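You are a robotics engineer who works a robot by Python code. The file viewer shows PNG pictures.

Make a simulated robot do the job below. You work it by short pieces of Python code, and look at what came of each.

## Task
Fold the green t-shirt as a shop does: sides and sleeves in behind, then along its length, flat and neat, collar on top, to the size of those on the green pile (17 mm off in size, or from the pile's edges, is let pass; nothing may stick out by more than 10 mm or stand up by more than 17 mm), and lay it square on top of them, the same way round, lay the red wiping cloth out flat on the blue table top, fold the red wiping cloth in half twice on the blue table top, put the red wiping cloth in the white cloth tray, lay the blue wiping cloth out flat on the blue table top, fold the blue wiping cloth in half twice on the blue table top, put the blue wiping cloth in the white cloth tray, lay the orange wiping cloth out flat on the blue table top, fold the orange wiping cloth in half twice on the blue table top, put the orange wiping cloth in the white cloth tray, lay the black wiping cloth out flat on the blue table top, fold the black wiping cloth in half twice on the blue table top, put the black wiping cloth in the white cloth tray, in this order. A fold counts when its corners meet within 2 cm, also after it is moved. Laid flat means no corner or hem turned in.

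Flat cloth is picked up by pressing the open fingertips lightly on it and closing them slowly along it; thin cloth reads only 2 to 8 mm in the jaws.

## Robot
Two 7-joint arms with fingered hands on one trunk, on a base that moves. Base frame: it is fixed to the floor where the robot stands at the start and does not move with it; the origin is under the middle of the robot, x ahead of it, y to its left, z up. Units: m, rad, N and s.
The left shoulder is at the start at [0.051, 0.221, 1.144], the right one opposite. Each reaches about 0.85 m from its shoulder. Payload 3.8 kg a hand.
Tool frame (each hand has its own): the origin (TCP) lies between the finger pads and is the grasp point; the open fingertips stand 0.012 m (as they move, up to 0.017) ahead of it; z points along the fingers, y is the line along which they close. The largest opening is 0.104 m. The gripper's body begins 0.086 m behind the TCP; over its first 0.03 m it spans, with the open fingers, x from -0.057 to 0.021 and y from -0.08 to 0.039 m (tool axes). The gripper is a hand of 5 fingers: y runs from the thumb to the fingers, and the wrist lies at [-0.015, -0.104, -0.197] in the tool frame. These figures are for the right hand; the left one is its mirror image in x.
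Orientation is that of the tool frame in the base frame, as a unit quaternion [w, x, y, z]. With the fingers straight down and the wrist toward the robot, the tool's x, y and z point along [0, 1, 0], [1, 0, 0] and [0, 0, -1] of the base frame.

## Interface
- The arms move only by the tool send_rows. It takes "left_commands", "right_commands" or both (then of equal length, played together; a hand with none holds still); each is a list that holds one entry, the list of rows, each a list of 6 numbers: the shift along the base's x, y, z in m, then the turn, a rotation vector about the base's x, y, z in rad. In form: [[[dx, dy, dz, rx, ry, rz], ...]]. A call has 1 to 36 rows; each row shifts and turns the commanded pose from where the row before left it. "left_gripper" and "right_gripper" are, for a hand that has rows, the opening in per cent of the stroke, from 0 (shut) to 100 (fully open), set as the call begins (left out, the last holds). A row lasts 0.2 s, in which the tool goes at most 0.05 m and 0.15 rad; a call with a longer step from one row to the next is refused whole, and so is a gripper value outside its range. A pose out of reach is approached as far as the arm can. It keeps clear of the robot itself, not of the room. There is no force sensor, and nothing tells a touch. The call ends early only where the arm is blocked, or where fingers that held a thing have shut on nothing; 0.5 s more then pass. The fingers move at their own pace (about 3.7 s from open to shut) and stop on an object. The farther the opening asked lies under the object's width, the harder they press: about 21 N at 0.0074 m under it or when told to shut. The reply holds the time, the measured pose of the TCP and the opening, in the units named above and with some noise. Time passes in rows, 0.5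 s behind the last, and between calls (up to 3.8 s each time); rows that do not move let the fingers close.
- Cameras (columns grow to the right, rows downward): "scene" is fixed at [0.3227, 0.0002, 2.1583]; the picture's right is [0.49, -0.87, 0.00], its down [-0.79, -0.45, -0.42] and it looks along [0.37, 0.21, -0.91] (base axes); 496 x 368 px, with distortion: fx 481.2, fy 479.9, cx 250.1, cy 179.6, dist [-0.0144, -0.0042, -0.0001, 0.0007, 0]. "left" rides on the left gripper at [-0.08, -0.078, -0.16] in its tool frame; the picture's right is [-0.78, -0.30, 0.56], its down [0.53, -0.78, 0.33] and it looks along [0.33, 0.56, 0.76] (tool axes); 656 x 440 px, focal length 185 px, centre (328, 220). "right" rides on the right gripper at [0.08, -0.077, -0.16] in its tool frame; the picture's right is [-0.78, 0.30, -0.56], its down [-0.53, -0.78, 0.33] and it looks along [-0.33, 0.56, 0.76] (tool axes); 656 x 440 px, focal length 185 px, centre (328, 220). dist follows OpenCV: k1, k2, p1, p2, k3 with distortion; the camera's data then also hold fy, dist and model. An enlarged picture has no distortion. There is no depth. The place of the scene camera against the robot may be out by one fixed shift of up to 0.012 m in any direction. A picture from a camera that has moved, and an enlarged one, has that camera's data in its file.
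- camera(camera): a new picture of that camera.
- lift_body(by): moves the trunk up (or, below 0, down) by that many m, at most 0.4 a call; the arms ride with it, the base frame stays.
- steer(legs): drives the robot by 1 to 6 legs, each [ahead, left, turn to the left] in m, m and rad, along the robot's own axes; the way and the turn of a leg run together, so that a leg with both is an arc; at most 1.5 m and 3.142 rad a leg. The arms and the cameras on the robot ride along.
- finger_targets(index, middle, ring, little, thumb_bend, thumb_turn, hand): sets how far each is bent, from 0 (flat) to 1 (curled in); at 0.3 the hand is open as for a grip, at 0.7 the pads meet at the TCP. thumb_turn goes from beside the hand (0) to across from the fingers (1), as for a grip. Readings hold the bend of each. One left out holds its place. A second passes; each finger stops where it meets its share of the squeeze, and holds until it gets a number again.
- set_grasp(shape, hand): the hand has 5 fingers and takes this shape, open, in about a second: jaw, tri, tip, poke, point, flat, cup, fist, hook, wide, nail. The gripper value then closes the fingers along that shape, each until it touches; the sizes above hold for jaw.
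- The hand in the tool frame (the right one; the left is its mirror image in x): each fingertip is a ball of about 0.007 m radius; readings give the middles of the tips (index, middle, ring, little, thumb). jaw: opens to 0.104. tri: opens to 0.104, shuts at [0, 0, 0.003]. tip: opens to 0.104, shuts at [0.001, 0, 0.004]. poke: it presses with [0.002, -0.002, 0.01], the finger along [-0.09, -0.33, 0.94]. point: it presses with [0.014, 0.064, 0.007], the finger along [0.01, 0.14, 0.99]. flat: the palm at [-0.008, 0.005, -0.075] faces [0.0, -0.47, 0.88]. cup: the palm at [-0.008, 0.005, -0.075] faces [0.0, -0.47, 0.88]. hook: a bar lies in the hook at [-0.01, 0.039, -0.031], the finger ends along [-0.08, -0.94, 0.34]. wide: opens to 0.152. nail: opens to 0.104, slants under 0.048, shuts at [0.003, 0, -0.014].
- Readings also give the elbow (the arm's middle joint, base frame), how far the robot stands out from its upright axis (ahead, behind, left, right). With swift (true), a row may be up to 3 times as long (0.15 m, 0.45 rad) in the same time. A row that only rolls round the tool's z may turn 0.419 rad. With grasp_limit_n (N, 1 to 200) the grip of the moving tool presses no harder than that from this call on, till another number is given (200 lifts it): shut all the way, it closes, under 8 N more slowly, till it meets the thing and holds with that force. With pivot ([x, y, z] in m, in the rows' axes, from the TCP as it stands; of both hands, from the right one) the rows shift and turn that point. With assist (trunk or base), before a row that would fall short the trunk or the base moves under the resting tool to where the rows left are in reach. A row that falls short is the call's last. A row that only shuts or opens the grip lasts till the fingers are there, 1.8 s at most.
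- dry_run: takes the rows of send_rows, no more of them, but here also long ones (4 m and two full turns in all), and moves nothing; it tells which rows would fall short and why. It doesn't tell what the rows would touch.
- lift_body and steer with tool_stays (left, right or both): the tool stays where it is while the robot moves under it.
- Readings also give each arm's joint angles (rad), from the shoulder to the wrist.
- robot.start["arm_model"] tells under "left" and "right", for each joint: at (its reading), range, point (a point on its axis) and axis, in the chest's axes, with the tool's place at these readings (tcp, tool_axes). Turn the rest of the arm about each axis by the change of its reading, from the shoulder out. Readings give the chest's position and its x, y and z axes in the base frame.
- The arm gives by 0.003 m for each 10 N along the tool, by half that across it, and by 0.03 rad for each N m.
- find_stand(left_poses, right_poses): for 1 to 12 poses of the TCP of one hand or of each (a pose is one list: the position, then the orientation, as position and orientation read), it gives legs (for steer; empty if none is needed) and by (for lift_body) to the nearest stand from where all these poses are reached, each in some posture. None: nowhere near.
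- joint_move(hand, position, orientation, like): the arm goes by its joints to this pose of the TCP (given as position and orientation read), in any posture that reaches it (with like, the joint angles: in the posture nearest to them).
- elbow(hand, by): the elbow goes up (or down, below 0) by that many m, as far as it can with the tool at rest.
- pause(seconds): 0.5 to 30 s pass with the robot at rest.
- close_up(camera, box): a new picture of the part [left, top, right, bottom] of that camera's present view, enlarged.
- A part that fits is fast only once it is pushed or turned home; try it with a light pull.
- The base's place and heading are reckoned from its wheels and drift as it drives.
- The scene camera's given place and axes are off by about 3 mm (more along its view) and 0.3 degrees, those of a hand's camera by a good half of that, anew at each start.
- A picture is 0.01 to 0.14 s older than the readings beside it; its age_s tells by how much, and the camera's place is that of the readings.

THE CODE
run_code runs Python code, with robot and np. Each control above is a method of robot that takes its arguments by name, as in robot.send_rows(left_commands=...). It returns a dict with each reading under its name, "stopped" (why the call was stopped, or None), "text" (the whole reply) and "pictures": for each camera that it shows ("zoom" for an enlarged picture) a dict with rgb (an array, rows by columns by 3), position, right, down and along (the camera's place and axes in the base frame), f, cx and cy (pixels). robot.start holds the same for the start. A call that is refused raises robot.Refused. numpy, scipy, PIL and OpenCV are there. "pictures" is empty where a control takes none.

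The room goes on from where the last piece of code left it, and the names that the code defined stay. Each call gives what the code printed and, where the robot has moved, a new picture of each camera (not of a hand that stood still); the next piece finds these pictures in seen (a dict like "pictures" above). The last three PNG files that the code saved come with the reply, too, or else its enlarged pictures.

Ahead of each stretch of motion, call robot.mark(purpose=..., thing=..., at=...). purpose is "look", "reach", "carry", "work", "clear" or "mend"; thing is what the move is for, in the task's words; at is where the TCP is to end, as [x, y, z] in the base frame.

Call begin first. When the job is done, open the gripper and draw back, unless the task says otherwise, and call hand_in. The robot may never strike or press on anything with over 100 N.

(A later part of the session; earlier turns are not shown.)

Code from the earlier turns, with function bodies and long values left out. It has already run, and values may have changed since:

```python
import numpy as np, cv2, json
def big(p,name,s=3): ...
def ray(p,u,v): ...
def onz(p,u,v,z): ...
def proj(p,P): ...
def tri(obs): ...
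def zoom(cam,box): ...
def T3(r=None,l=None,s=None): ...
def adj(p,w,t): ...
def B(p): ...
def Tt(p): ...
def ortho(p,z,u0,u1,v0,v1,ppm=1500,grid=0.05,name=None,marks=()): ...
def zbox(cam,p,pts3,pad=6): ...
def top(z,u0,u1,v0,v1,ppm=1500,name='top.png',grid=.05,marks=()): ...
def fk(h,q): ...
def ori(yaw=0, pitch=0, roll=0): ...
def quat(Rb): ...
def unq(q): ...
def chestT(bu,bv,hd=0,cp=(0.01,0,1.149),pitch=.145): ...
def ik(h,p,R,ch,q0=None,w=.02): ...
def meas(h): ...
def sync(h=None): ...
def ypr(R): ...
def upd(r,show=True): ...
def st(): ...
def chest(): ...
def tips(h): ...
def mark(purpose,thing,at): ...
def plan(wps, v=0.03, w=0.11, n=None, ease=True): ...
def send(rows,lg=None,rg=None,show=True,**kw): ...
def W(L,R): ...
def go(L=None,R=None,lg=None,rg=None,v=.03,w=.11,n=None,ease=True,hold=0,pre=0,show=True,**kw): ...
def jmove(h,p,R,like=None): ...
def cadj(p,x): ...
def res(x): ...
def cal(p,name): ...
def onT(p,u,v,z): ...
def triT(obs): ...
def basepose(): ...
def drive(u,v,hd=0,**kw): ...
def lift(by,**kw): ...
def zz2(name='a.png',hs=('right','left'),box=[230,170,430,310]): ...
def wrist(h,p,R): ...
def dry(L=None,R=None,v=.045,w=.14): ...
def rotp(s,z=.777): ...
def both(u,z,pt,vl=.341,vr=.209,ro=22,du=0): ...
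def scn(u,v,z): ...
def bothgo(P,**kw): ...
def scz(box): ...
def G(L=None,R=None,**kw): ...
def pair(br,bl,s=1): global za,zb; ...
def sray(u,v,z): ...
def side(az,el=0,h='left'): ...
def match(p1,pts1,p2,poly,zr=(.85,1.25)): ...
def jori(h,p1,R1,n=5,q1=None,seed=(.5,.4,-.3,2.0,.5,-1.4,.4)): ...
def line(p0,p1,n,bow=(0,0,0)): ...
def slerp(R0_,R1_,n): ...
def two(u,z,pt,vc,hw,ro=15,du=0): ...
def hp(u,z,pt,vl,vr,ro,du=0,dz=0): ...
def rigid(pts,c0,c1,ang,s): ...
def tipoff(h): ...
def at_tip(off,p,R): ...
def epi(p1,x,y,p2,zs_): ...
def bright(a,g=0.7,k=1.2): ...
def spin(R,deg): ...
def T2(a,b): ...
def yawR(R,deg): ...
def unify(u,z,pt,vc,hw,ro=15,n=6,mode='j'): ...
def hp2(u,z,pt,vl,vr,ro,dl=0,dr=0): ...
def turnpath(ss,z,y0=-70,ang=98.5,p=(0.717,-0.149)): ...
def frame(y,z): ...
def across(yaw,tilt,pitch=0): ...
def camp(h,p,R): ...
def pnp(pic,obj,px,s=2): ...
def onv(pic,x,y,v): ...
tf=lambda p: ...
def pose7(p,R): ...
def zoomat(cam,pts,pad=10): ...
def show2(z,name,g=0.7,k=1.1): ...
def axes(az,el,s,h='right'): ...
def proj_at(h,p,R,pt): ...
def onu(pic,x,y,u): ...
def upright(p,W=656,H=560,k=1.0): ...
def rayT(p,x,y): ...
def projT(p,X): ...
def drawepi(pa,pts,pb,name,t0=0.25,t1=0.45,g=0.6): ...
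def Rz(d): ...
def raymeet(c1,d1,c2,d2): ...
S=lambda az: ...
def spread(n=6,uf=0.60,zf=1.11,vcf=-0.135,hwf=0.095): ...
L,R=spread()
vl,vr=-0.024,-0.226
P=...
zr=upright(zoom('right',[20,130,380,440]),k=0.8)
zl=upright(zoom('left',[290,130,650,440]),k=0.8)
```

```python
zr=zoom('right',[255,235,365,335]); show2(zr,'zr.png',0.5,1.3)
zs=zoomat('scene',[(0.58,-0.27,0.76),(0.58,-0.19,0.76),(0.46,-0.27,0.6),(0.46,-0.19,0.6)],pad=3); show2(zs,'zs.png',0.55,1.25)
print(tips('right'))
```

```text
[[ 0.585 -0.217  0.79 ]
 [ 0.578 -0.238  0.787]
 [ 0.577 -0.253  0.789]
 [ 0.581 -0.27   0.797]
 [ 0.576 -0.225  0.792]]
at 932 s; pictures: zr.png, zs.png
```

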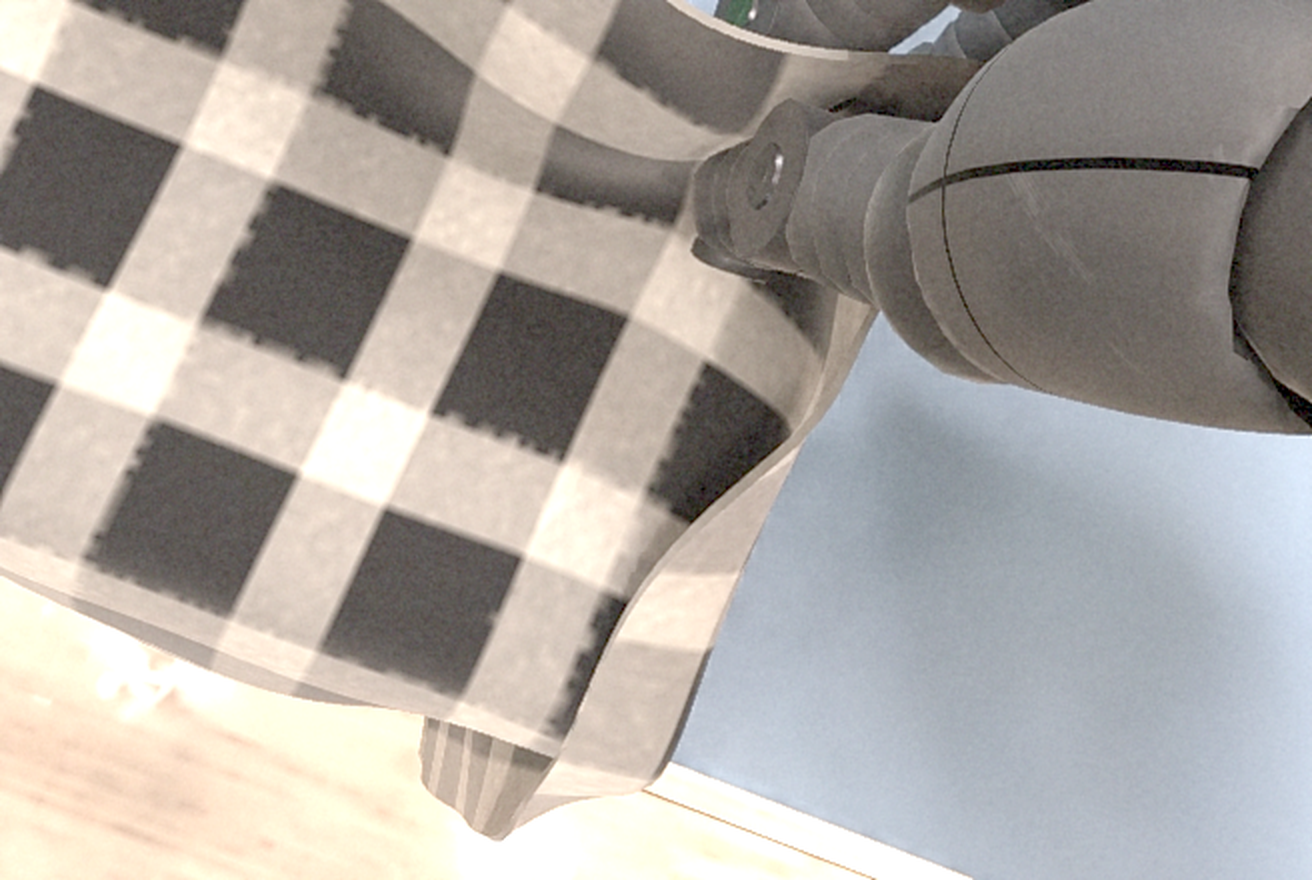

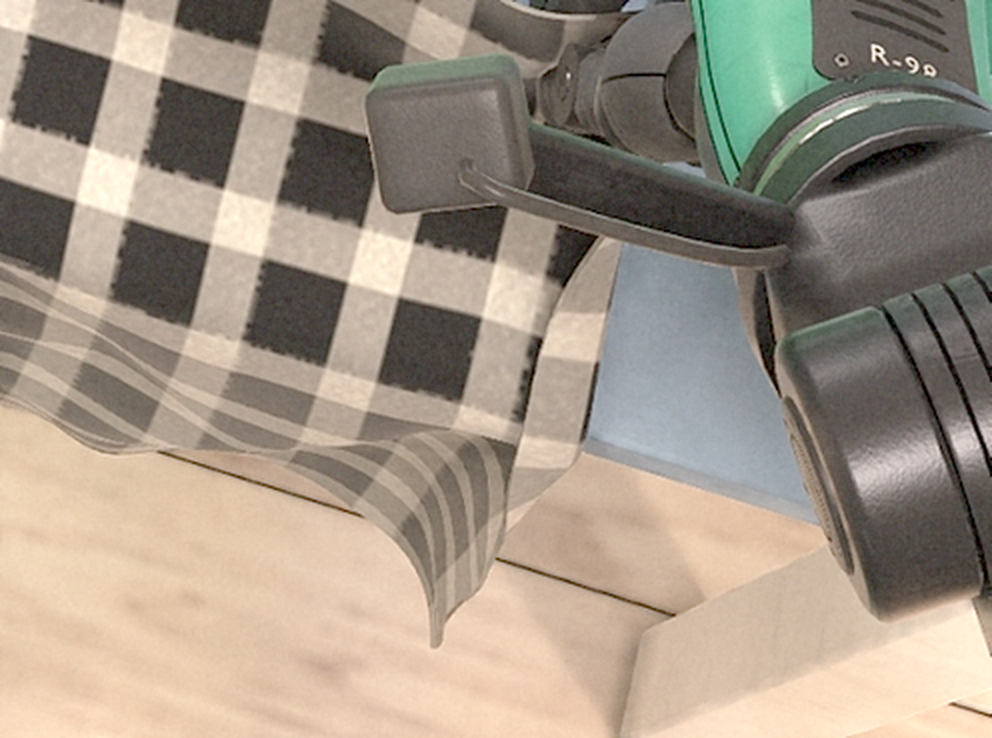

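```python
vl,vr=-0.021,-0.229
L=[((0.555,-0.023,0.825),ori(0,-5,-13)),((0.51,-0.022,0.855),ori(0,0,-13)),((0.485,vl,0.86),ori(0,3,-13))]
R=[((0.545,-0.227,0.828),ori(10,-5,11)),((0.503,-0.228,0.862),ori(20,0,8)),((0.480,vr,0.868),ori(27,3,5))]
mark('mend','black wiping cloth',(0.483,-0.125,0.865))
G(L,R,v=0.012,w=0.07,hold=3)
zr=zoom('right',[215,215,385,385]); show2(zr,'zr.png',0.5,1.3)
zl=zoom('left',[480,130,656,330]); show2(zl,'zl.png',0.5,1.3)
```

```text
dry ok
l [ 0.486 -0.021  0.859] [  0.3   2.7 -12.9] err [ 0.9  0.3 -1.5] w 0.0 elb [0.193 0.306 0.976] q [ 1.06  0.92 -0.95  2.16  0.71 -1.29  1.16]
r [ 0.481 -0.229  0.865] [26.9  2.9  4.8] err [ 1.   0.3 -3. ] w 0.0 elb [ 0.192 -0.53   0.917] q [ 0.84  0.7  -0.62  2.09  0.82 -1.38  0.44]
at 936 s; pictures: scene, right, left, zr.png, zl.png
```

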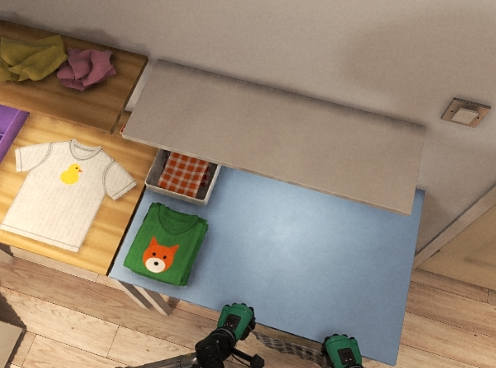

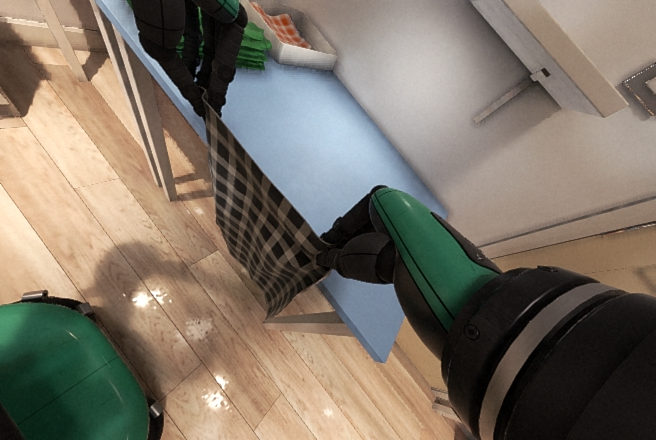

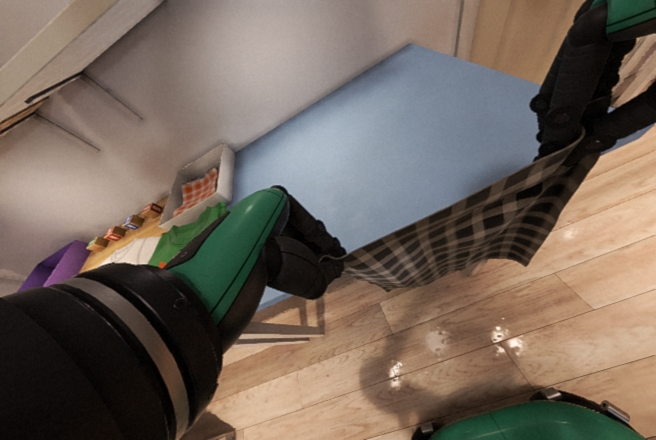

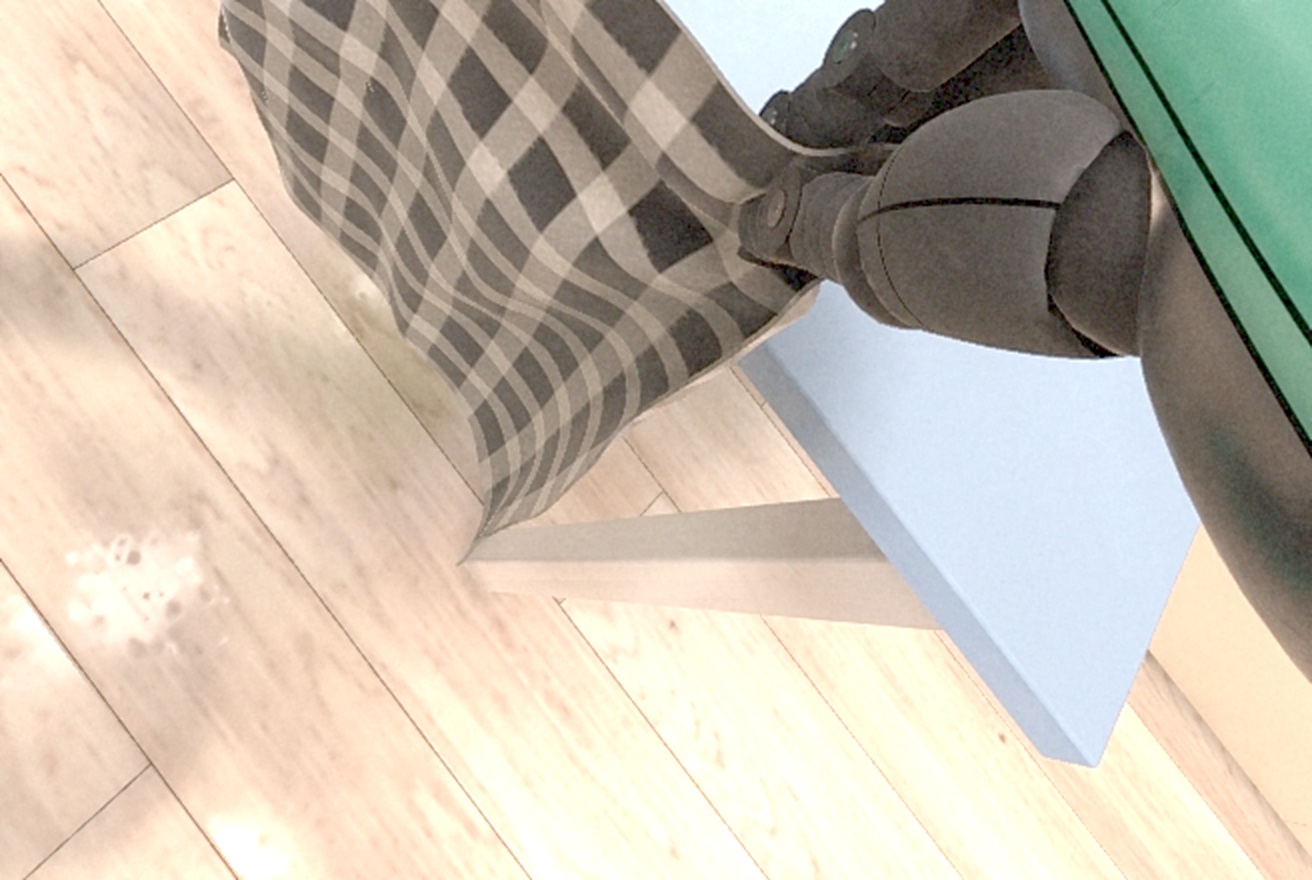

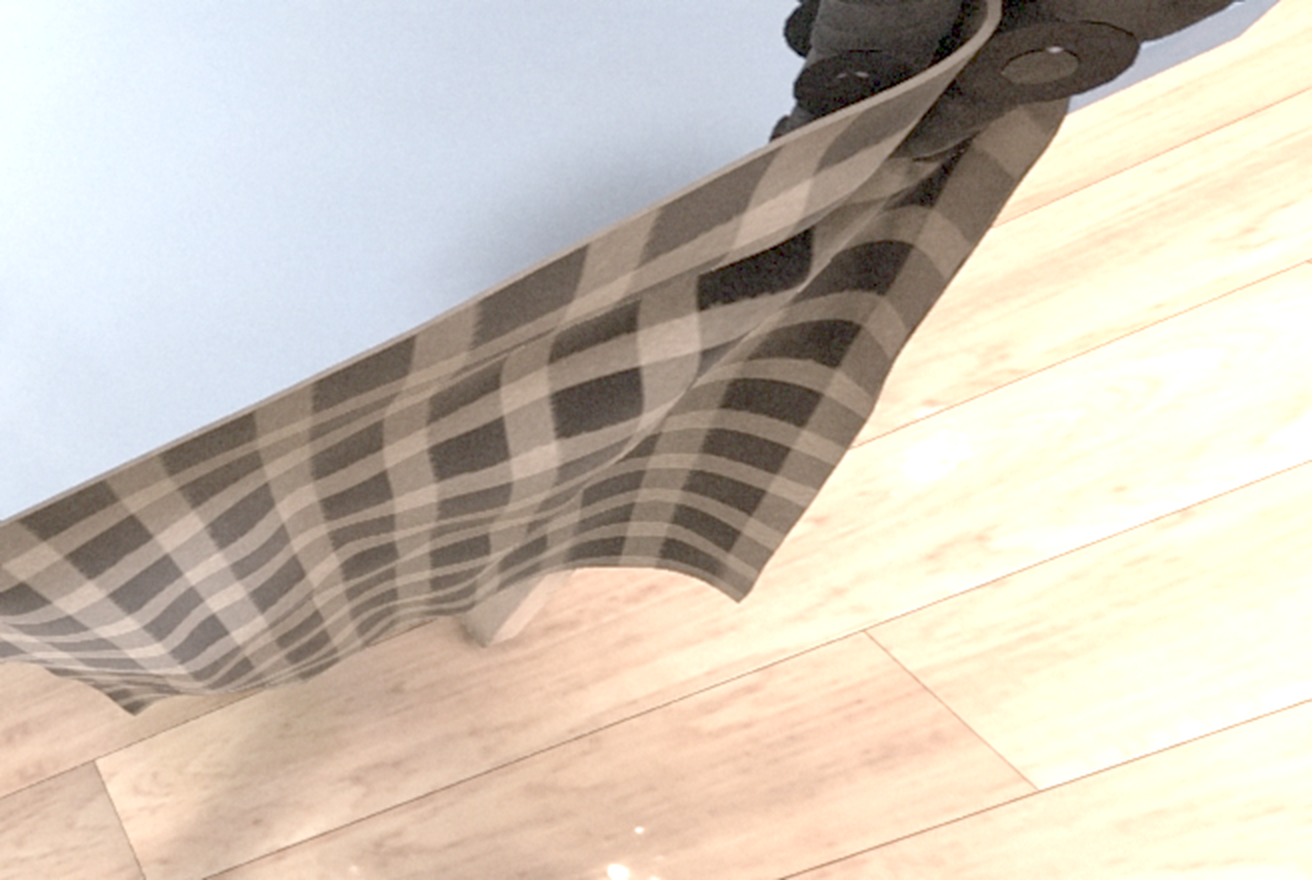

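```python
print(Tt(np.array(zr['position'])),Tt(np.array(zl['position'])))
pts=[(950,275),(912,335),(880,395),(850,452),(812,505),(783,540),(740,602),(912,245),(868,325),(843,390),(820,440),(790,490),(727,562),(845,245),(775,320),(735,378),(715,432),(690,480),(660,540)]
drawepi(zl,pts,zr,'zr.png',0.2,0.6,0.5)
```

```text
[ 0.374 -0.209  1.027] [ 0.401 -0.063  1.029]
at 936 s; pictures: zr.png
```

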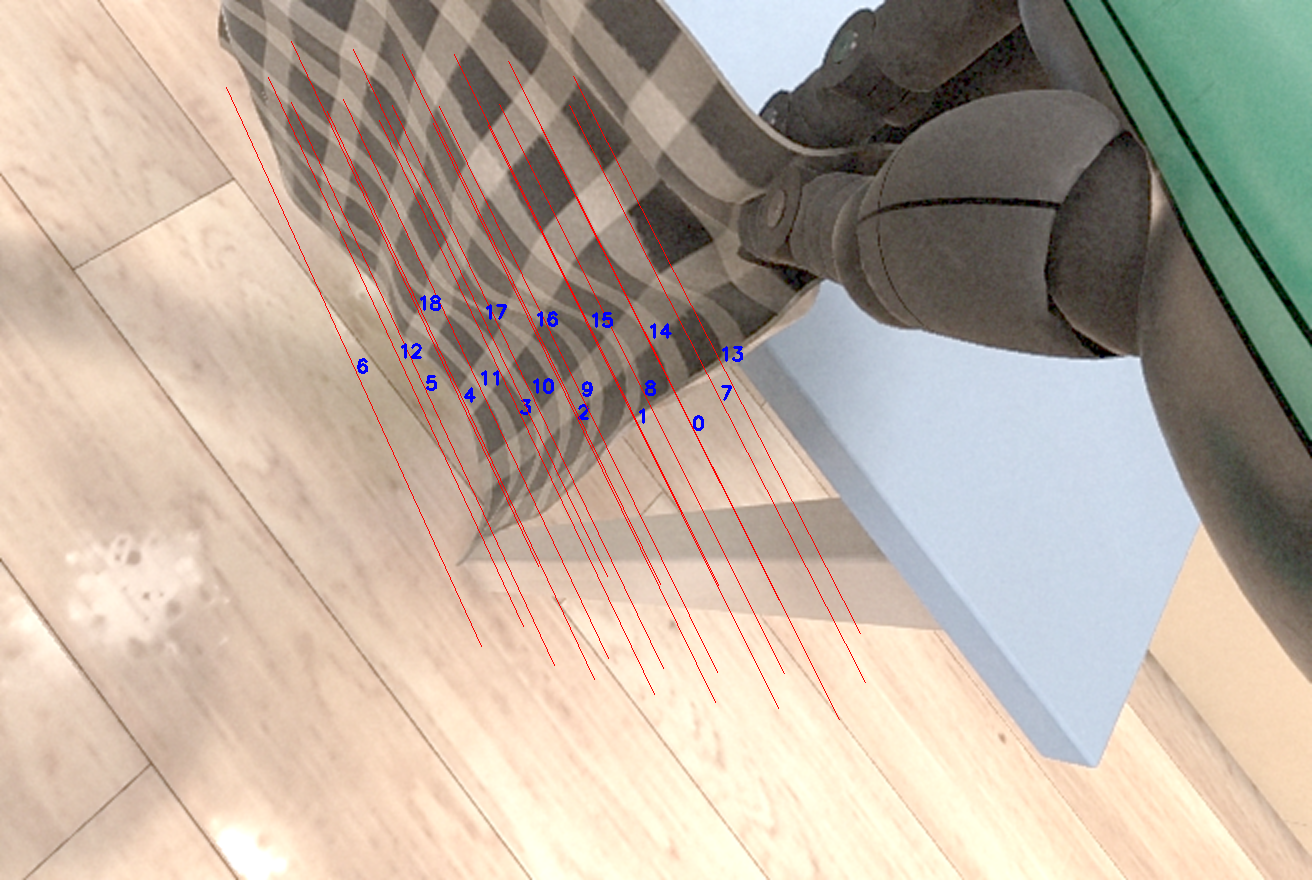

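```python
L=[((0.486,vl,0.82),ori(0,2,-12)),((0.492,vl,0.790),ori(0,0,-11)),((0.512,vl,0.784),ori(0,-2,-11)),((0.545,vl,0.784),ori(0,-6,-11)),((0.57,vl,0.786),ori(0,-10,-12))]
R=[((0.482,vr,0.82),ori(27,2,4)),((0.487,vr,0.785),ori(27,0,2)),((0.505,vr,0.779),ori(27,-2,2)),((0.535,vr,0.779),ori(25,-6,2)),((0.558,vr,0.781),ori(22,-10,3))]
mark('work','black wiping cloth',(0.565,-0.125,0.783))
G(L,R,v=0.009,w=0.07)
print(tips('right'))
zr=zoom('right',[235,225,385,365]); show2(zr,'zr.png',0.5,1.3)
zl=zoom('left',[500,110,656,290]); show2(zl,'zl.png',0.5,1.3)
top(0.76,0.44,0.70,-0.30,0.05,2600,'top.png')
```

```text
dry ok
l [ 0.571 -0.021  0.785] [  0.3  -9.7 -12. ] err [ 0.9 -0.2 -1.2] w 0.0 elb [0.245 0.241 0.959] q [ 1.16  0.64 -1.02  1.57  0.87 -1.24  0.87]
r [ 0.558 -0.229  0.779] [21.9 -9.6  2.7] err [ 0.4  0.  -2.2] w 0.0 elb [ 0.242 -0.465  0.916] q [ 0.99  0.46 -0.76  1.55  0.73 -1.39  0.32]
[[ 0.562 -0.222  0.773]
 [ 0.564 -0.241  0.774]
 [ 0.568 -0.255  0.778]
 [ 0.578 -0.268  0.789]
 [ 0.558 -0.231  0.776]]
at 943 s; pictures: scene, right, left, zr.png, zl.png, top.png
```

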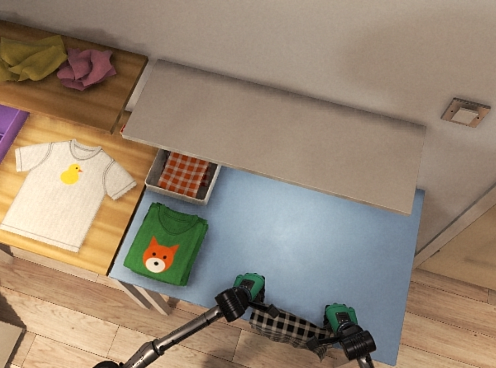

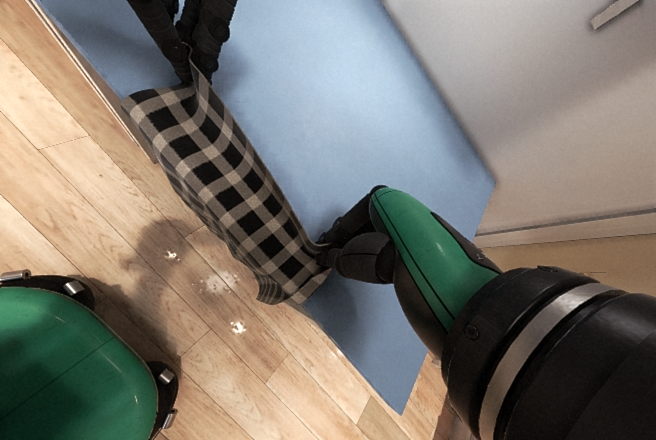

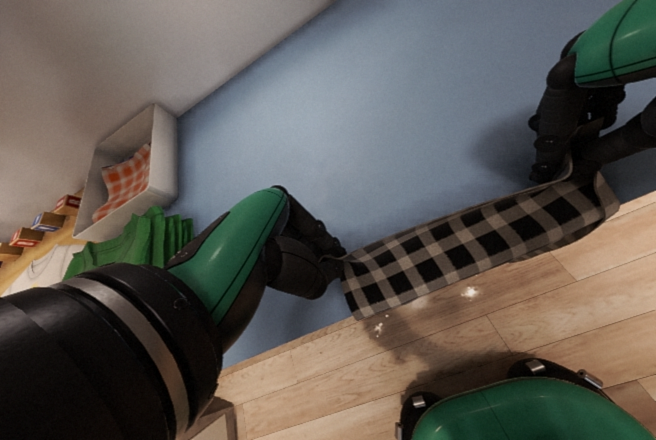

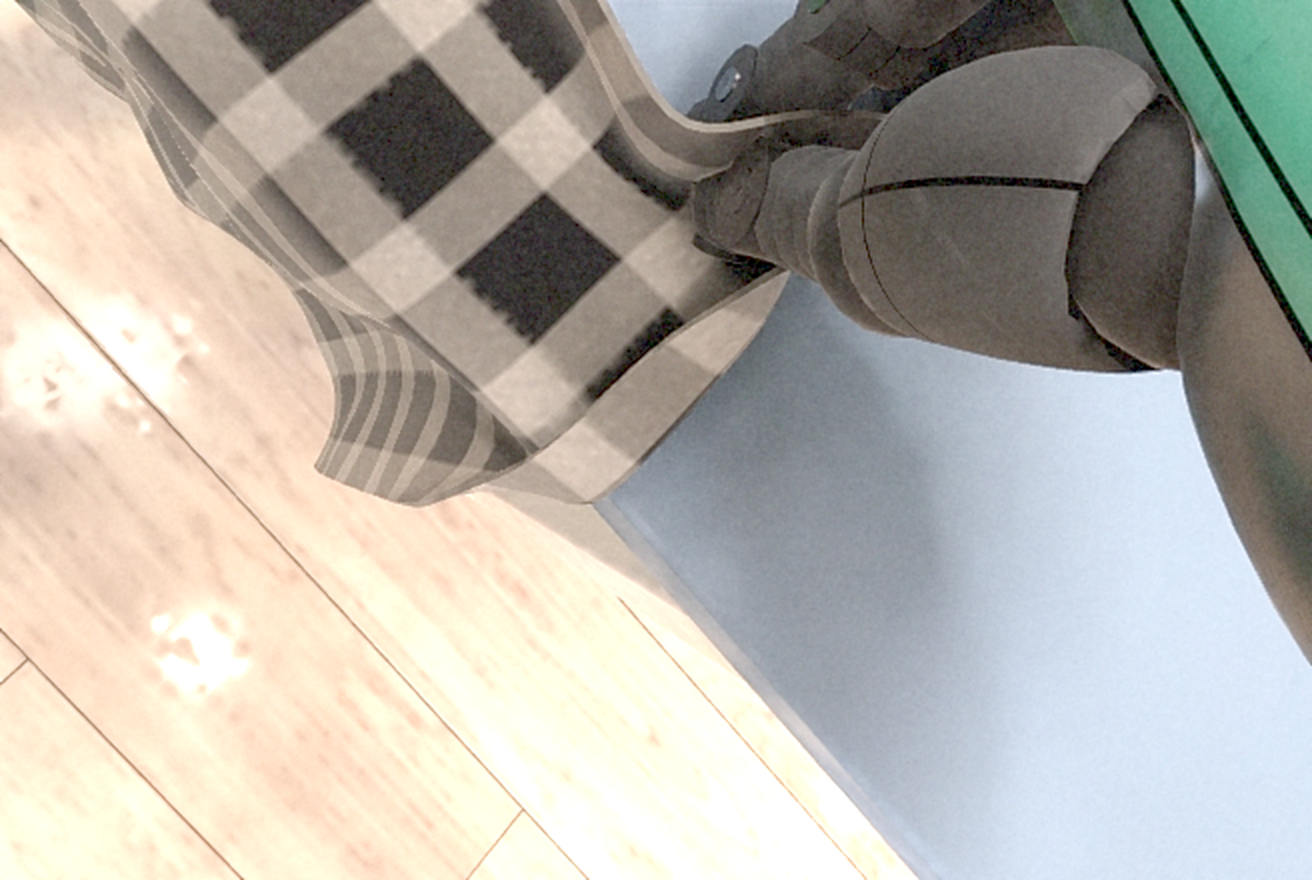

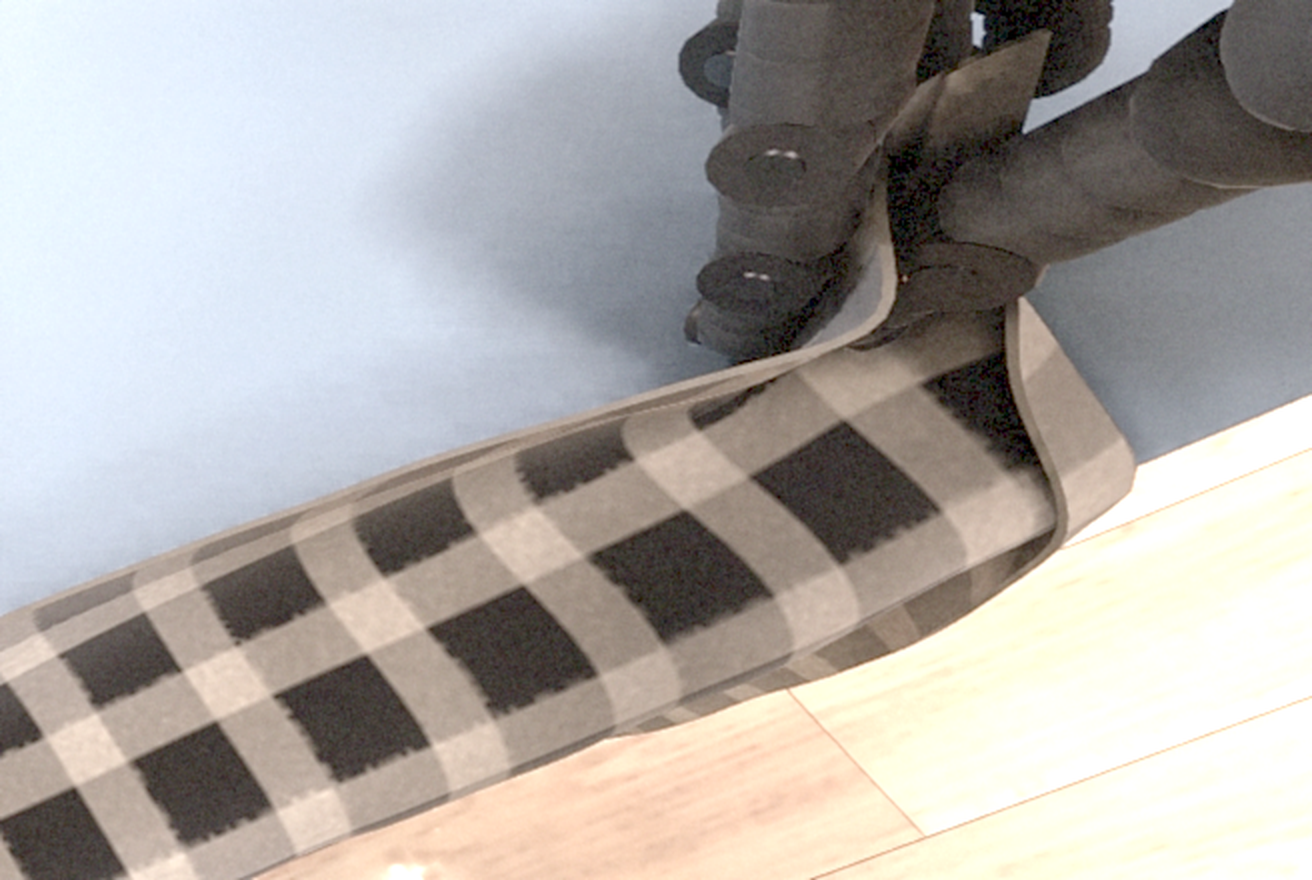

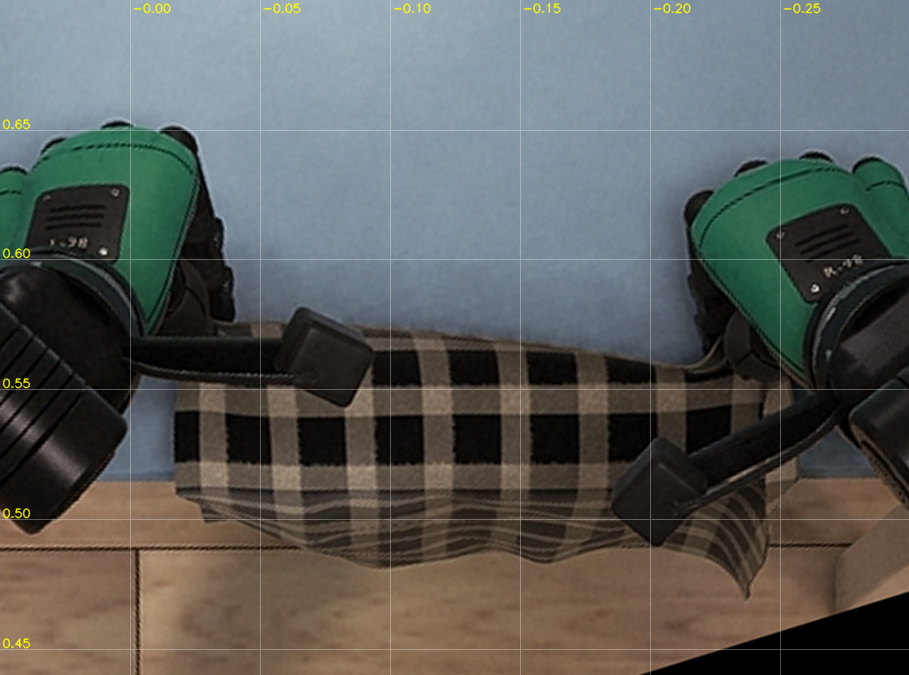

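```python
L=[((0.61,vl,0.788),ori(0,-10,-12)),((0.655,vl,0.790),ori(0,-10,-13))]
R=[((0.598,vr,0.785),ori(14,-10,6)),((0.643,vr,0.788),ori(6,-10,10))]
G(L,R,v=0.011,w=0.07)
zr=zoom('right',[235,225,385,385]); show2(zr,'zr.png',0.5,1.3)
zl=zoom('left',[500,110,656,310]); show2(zl,'zl.png',0.5,1.3)
top(0.76,0.44,0.72,-0.30,0.05,2600,'top.png')
```

```text
dry ok
l [ 0.656 -0.021  0.789] [  0.3  -9.8 -13. ] err [ 0.9  0.4 -1. ] w 0.0 elb [0.288 0.179 0.978] q [ 1.3   0.4  -0.99  1.08  0.92 -1.16  0.63]
r [ 0.644 -0.228  0.785] [  5.8 -10.1   9.8] err [ 0.6  1.1 -2.7] w 0.0 elb [ 0.281 -0.413  0.943] q [ 1.15  0.27 -0.7   1.11  0.68 -1.3   0.44]
at 947 s; pictures: scene, right, left, zr.png, zl.png, top.png
```

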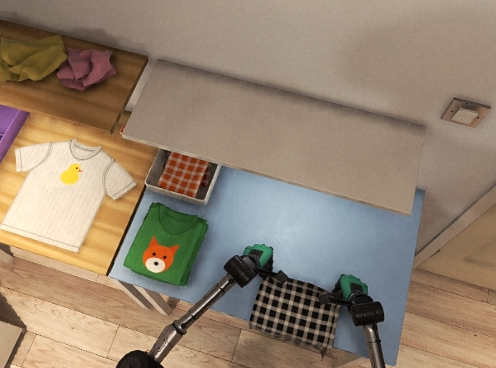

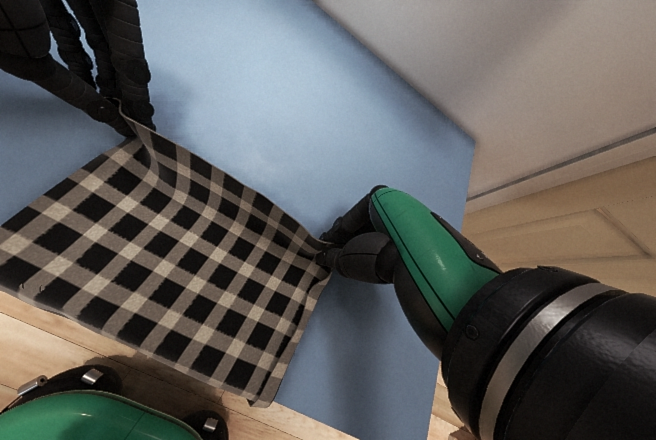

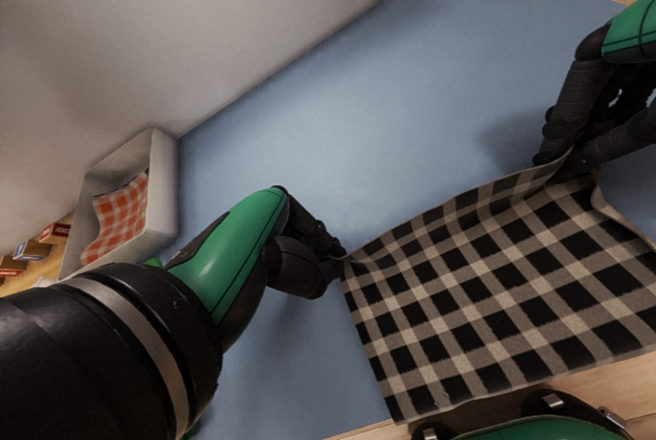

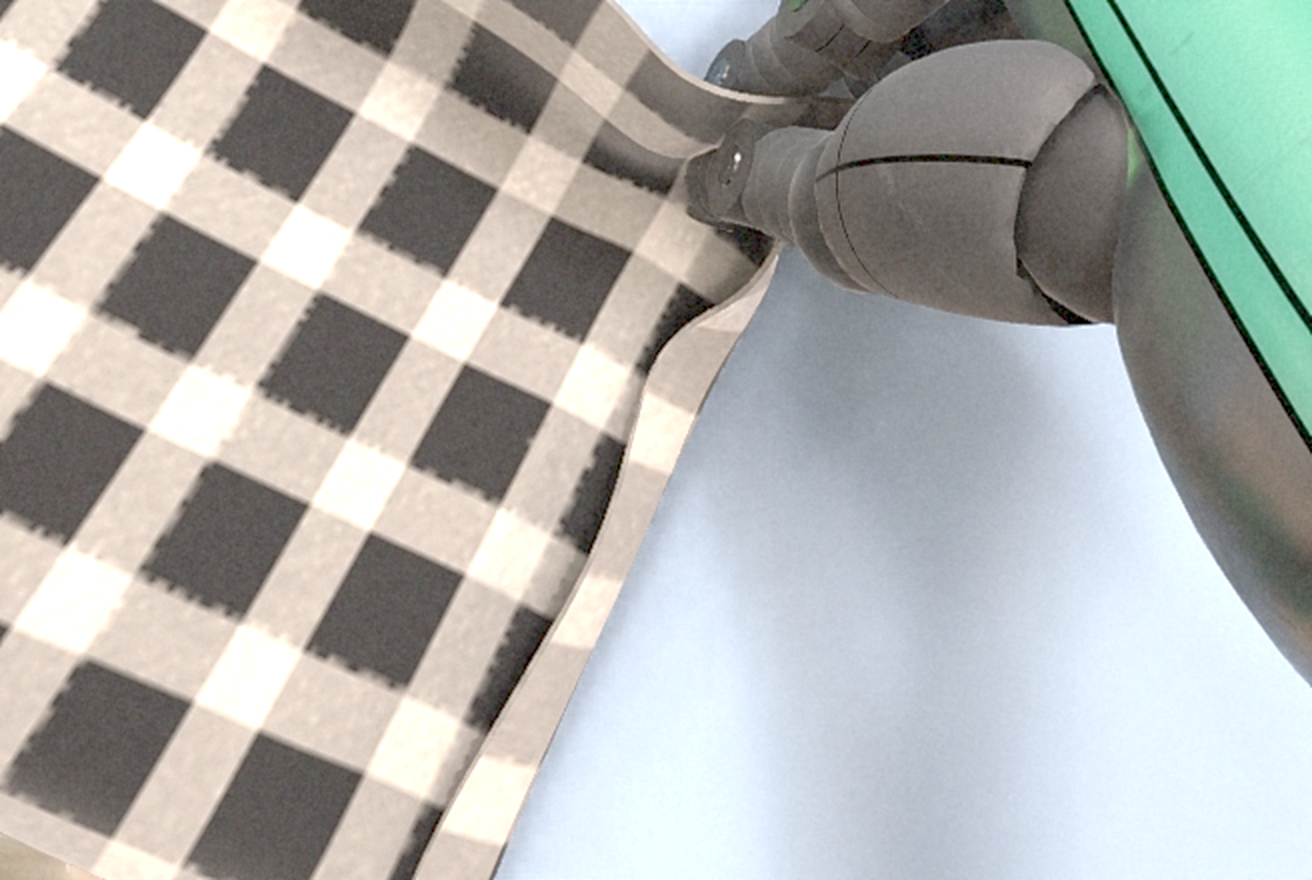

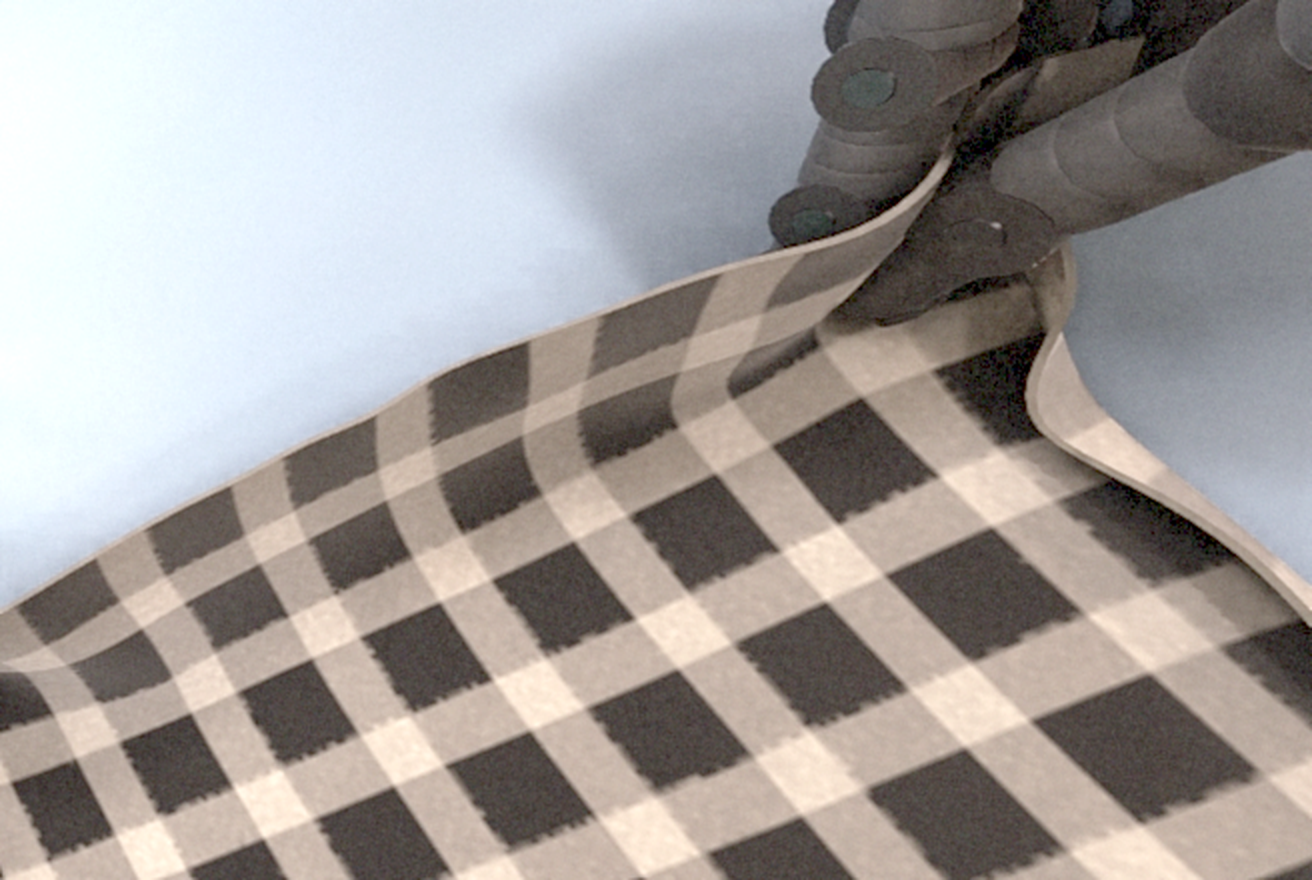

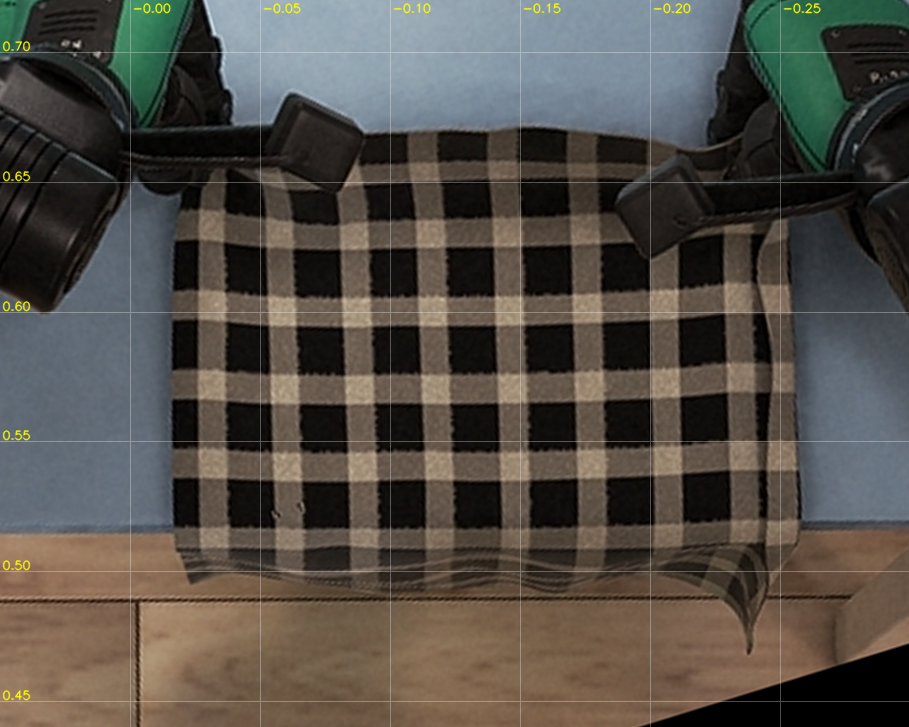

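```python
mark('work','black wiping cloth',(0.80,-0.125,0.787))
drive(0.112,-0.134)
top(0.76,0.47,0.86,-0.32,0.05,2400,'top.png')
zr=zoom('right',[205,245,365,440]); show2(zr,'zr.png',0.5,1.3)
```

```text
l [ 0.805 -0.022  0.789] [  0.3  -9.8 -13. ] err [0. 0. 0.] w 0.0 elb [0.438 0.178 0.977] q [ 1.3   0.4  -0.99  1.08  0.92 -1.16  0.63]
r [ 0.793 -0.229  0.786] [ 5.8 -9.9  9.8] err [0. 0. 0.] w 0.0 elb [ 0.431 -0.414  0.943] q [ 1.15  0.27 -0.7   1.12  0.68 -1.3   0.44]
base [ 0.113 -0.136  0.001] [0.75, 0.37, 0.39, 0.36]
at 950 s; pictures: scene, right, left, top.png, zr.png
```

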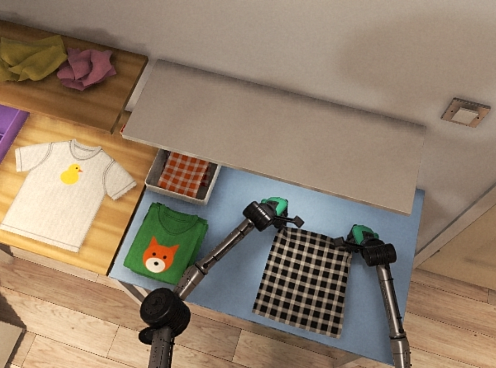

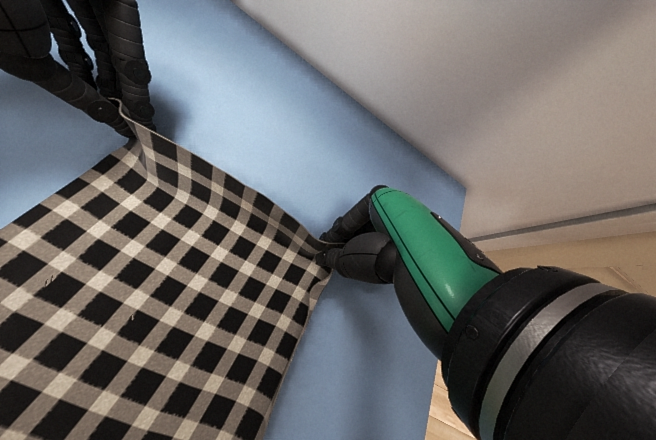

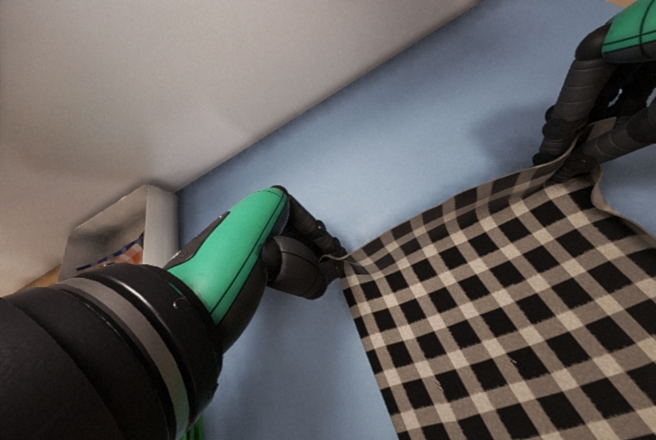

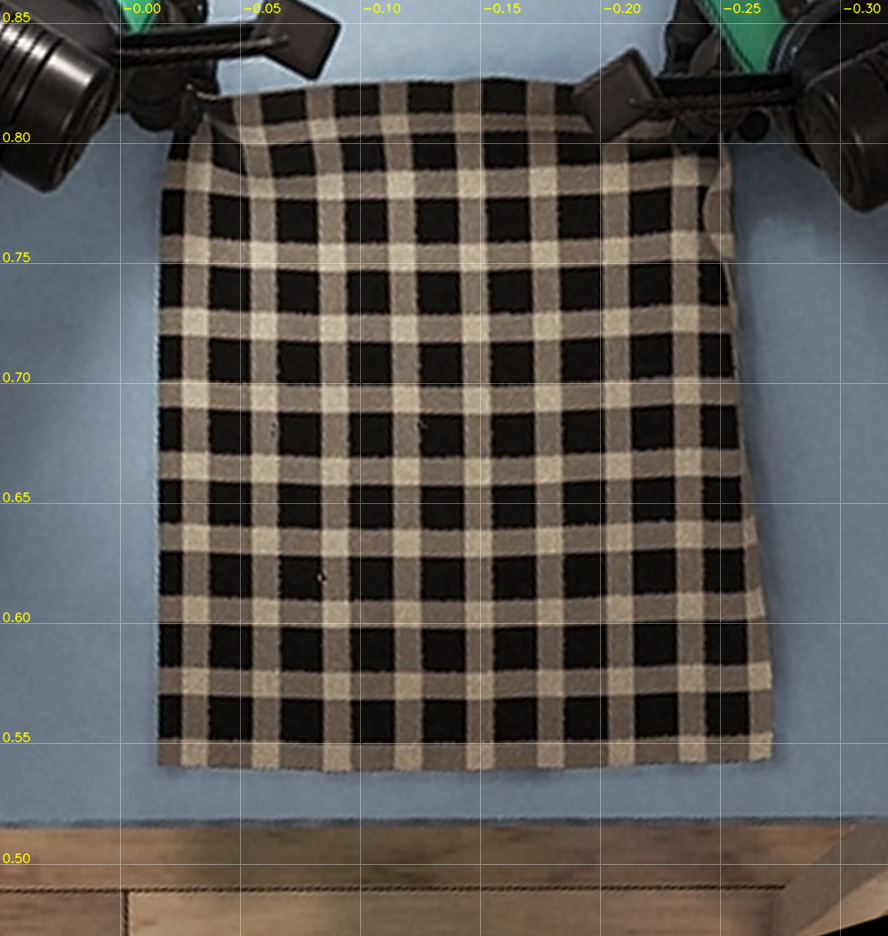

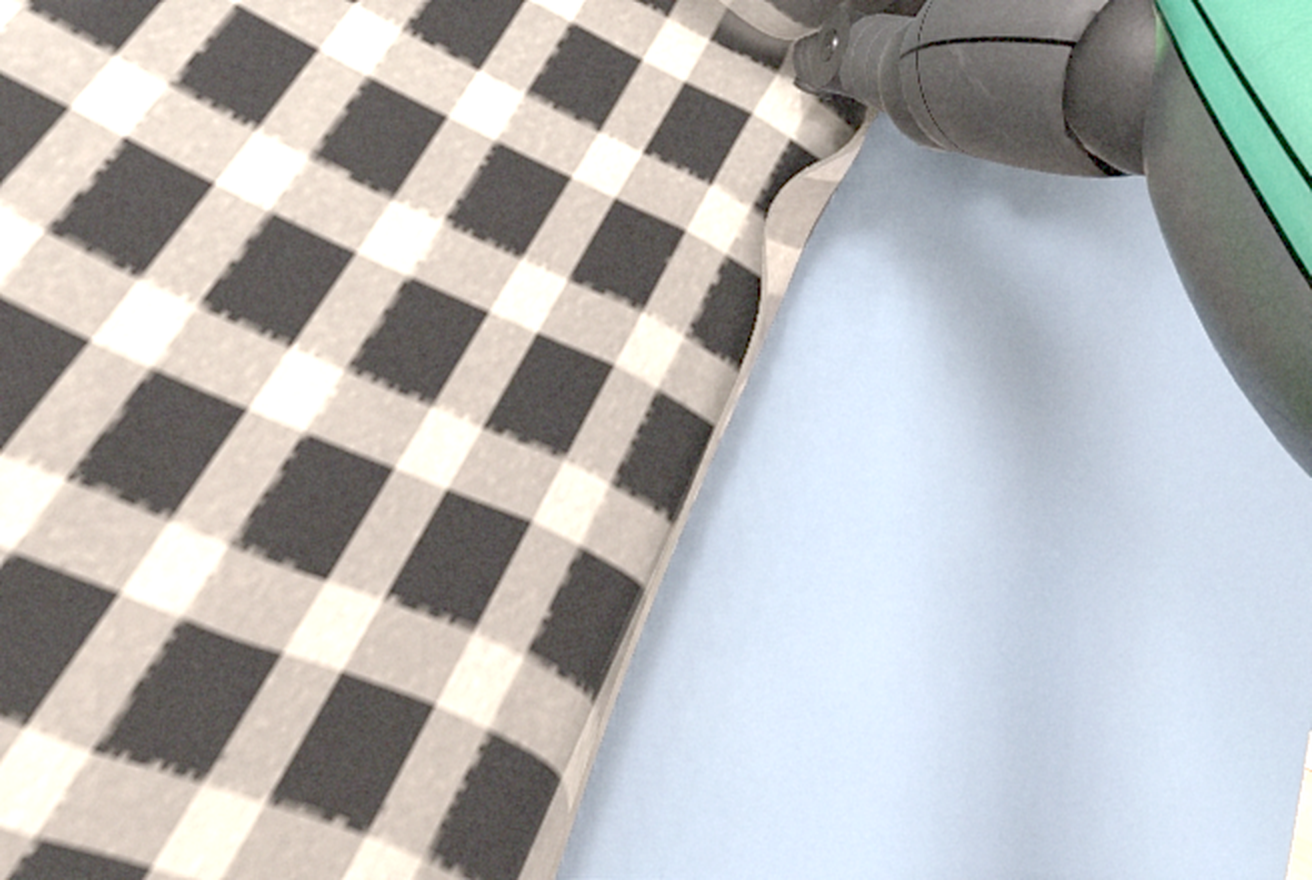

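```python
vl,vr=-0.022,-0.231
P=[hp2(.803,.781,-20,vl,vr,12,0.006,-0.006)]
Q2=[hp2(.811,.781,-18,vl,vr,12,0.006,-0.006),hp2(.833,.780,-8,vl,vr-0.002,12,0.004,-0.002),hp2(.858,.780,1,vl,vr-0.004,12,0.0,0.002),hp2(.858,.812,8,vl+0.008,vr-0.012,12,0.0,0.002)]
print(dry([p[0] for p in P+Q2],[p[1] for p in P+Q2]))
bothgo(P,v=0.008,w=0.06,show=False)
mark('clear','black wiping cloth',(0.858,-0.125,0.812))
bothgo(Q2,lg=26,rg=26,pre=3,v=0.012,w=0.07)
top(0.76,0.47,0.90,-0.32,0.05,2200,'top.png')
zr=zoom('right',[205,245,365,440]); show2(zr,'zr.png',0.5,1.3)
zl=zoom('left',[300,245,460,440]); show2(zl,'zl.png',0.5,1.3)
```

```text
dry ok
True
dry ok
dry ok
l [ 0.859 -0.014  0.811] [  0.1   7.5 -11.9] err [ 0.9 -0.1 -1.1] w 0.0266 elb [0.434 0.186 0.976] q [ 1.28  0.43 -1.02  1.11  0.74 -0.89  0.68]
r [ 0.861 -0.243  0.812] [ 0.1  7.7 11.8] err [ 0.6  0.  -0.2] w 0.0277 elb [ 0.428 -0.417  0.94 ] q [ 1.13  0.28 -0.67  1.1   0.52 -1.    0.52]
at 955 s; pictures: scene, right, left, top.png, zr.png, zl.png
```

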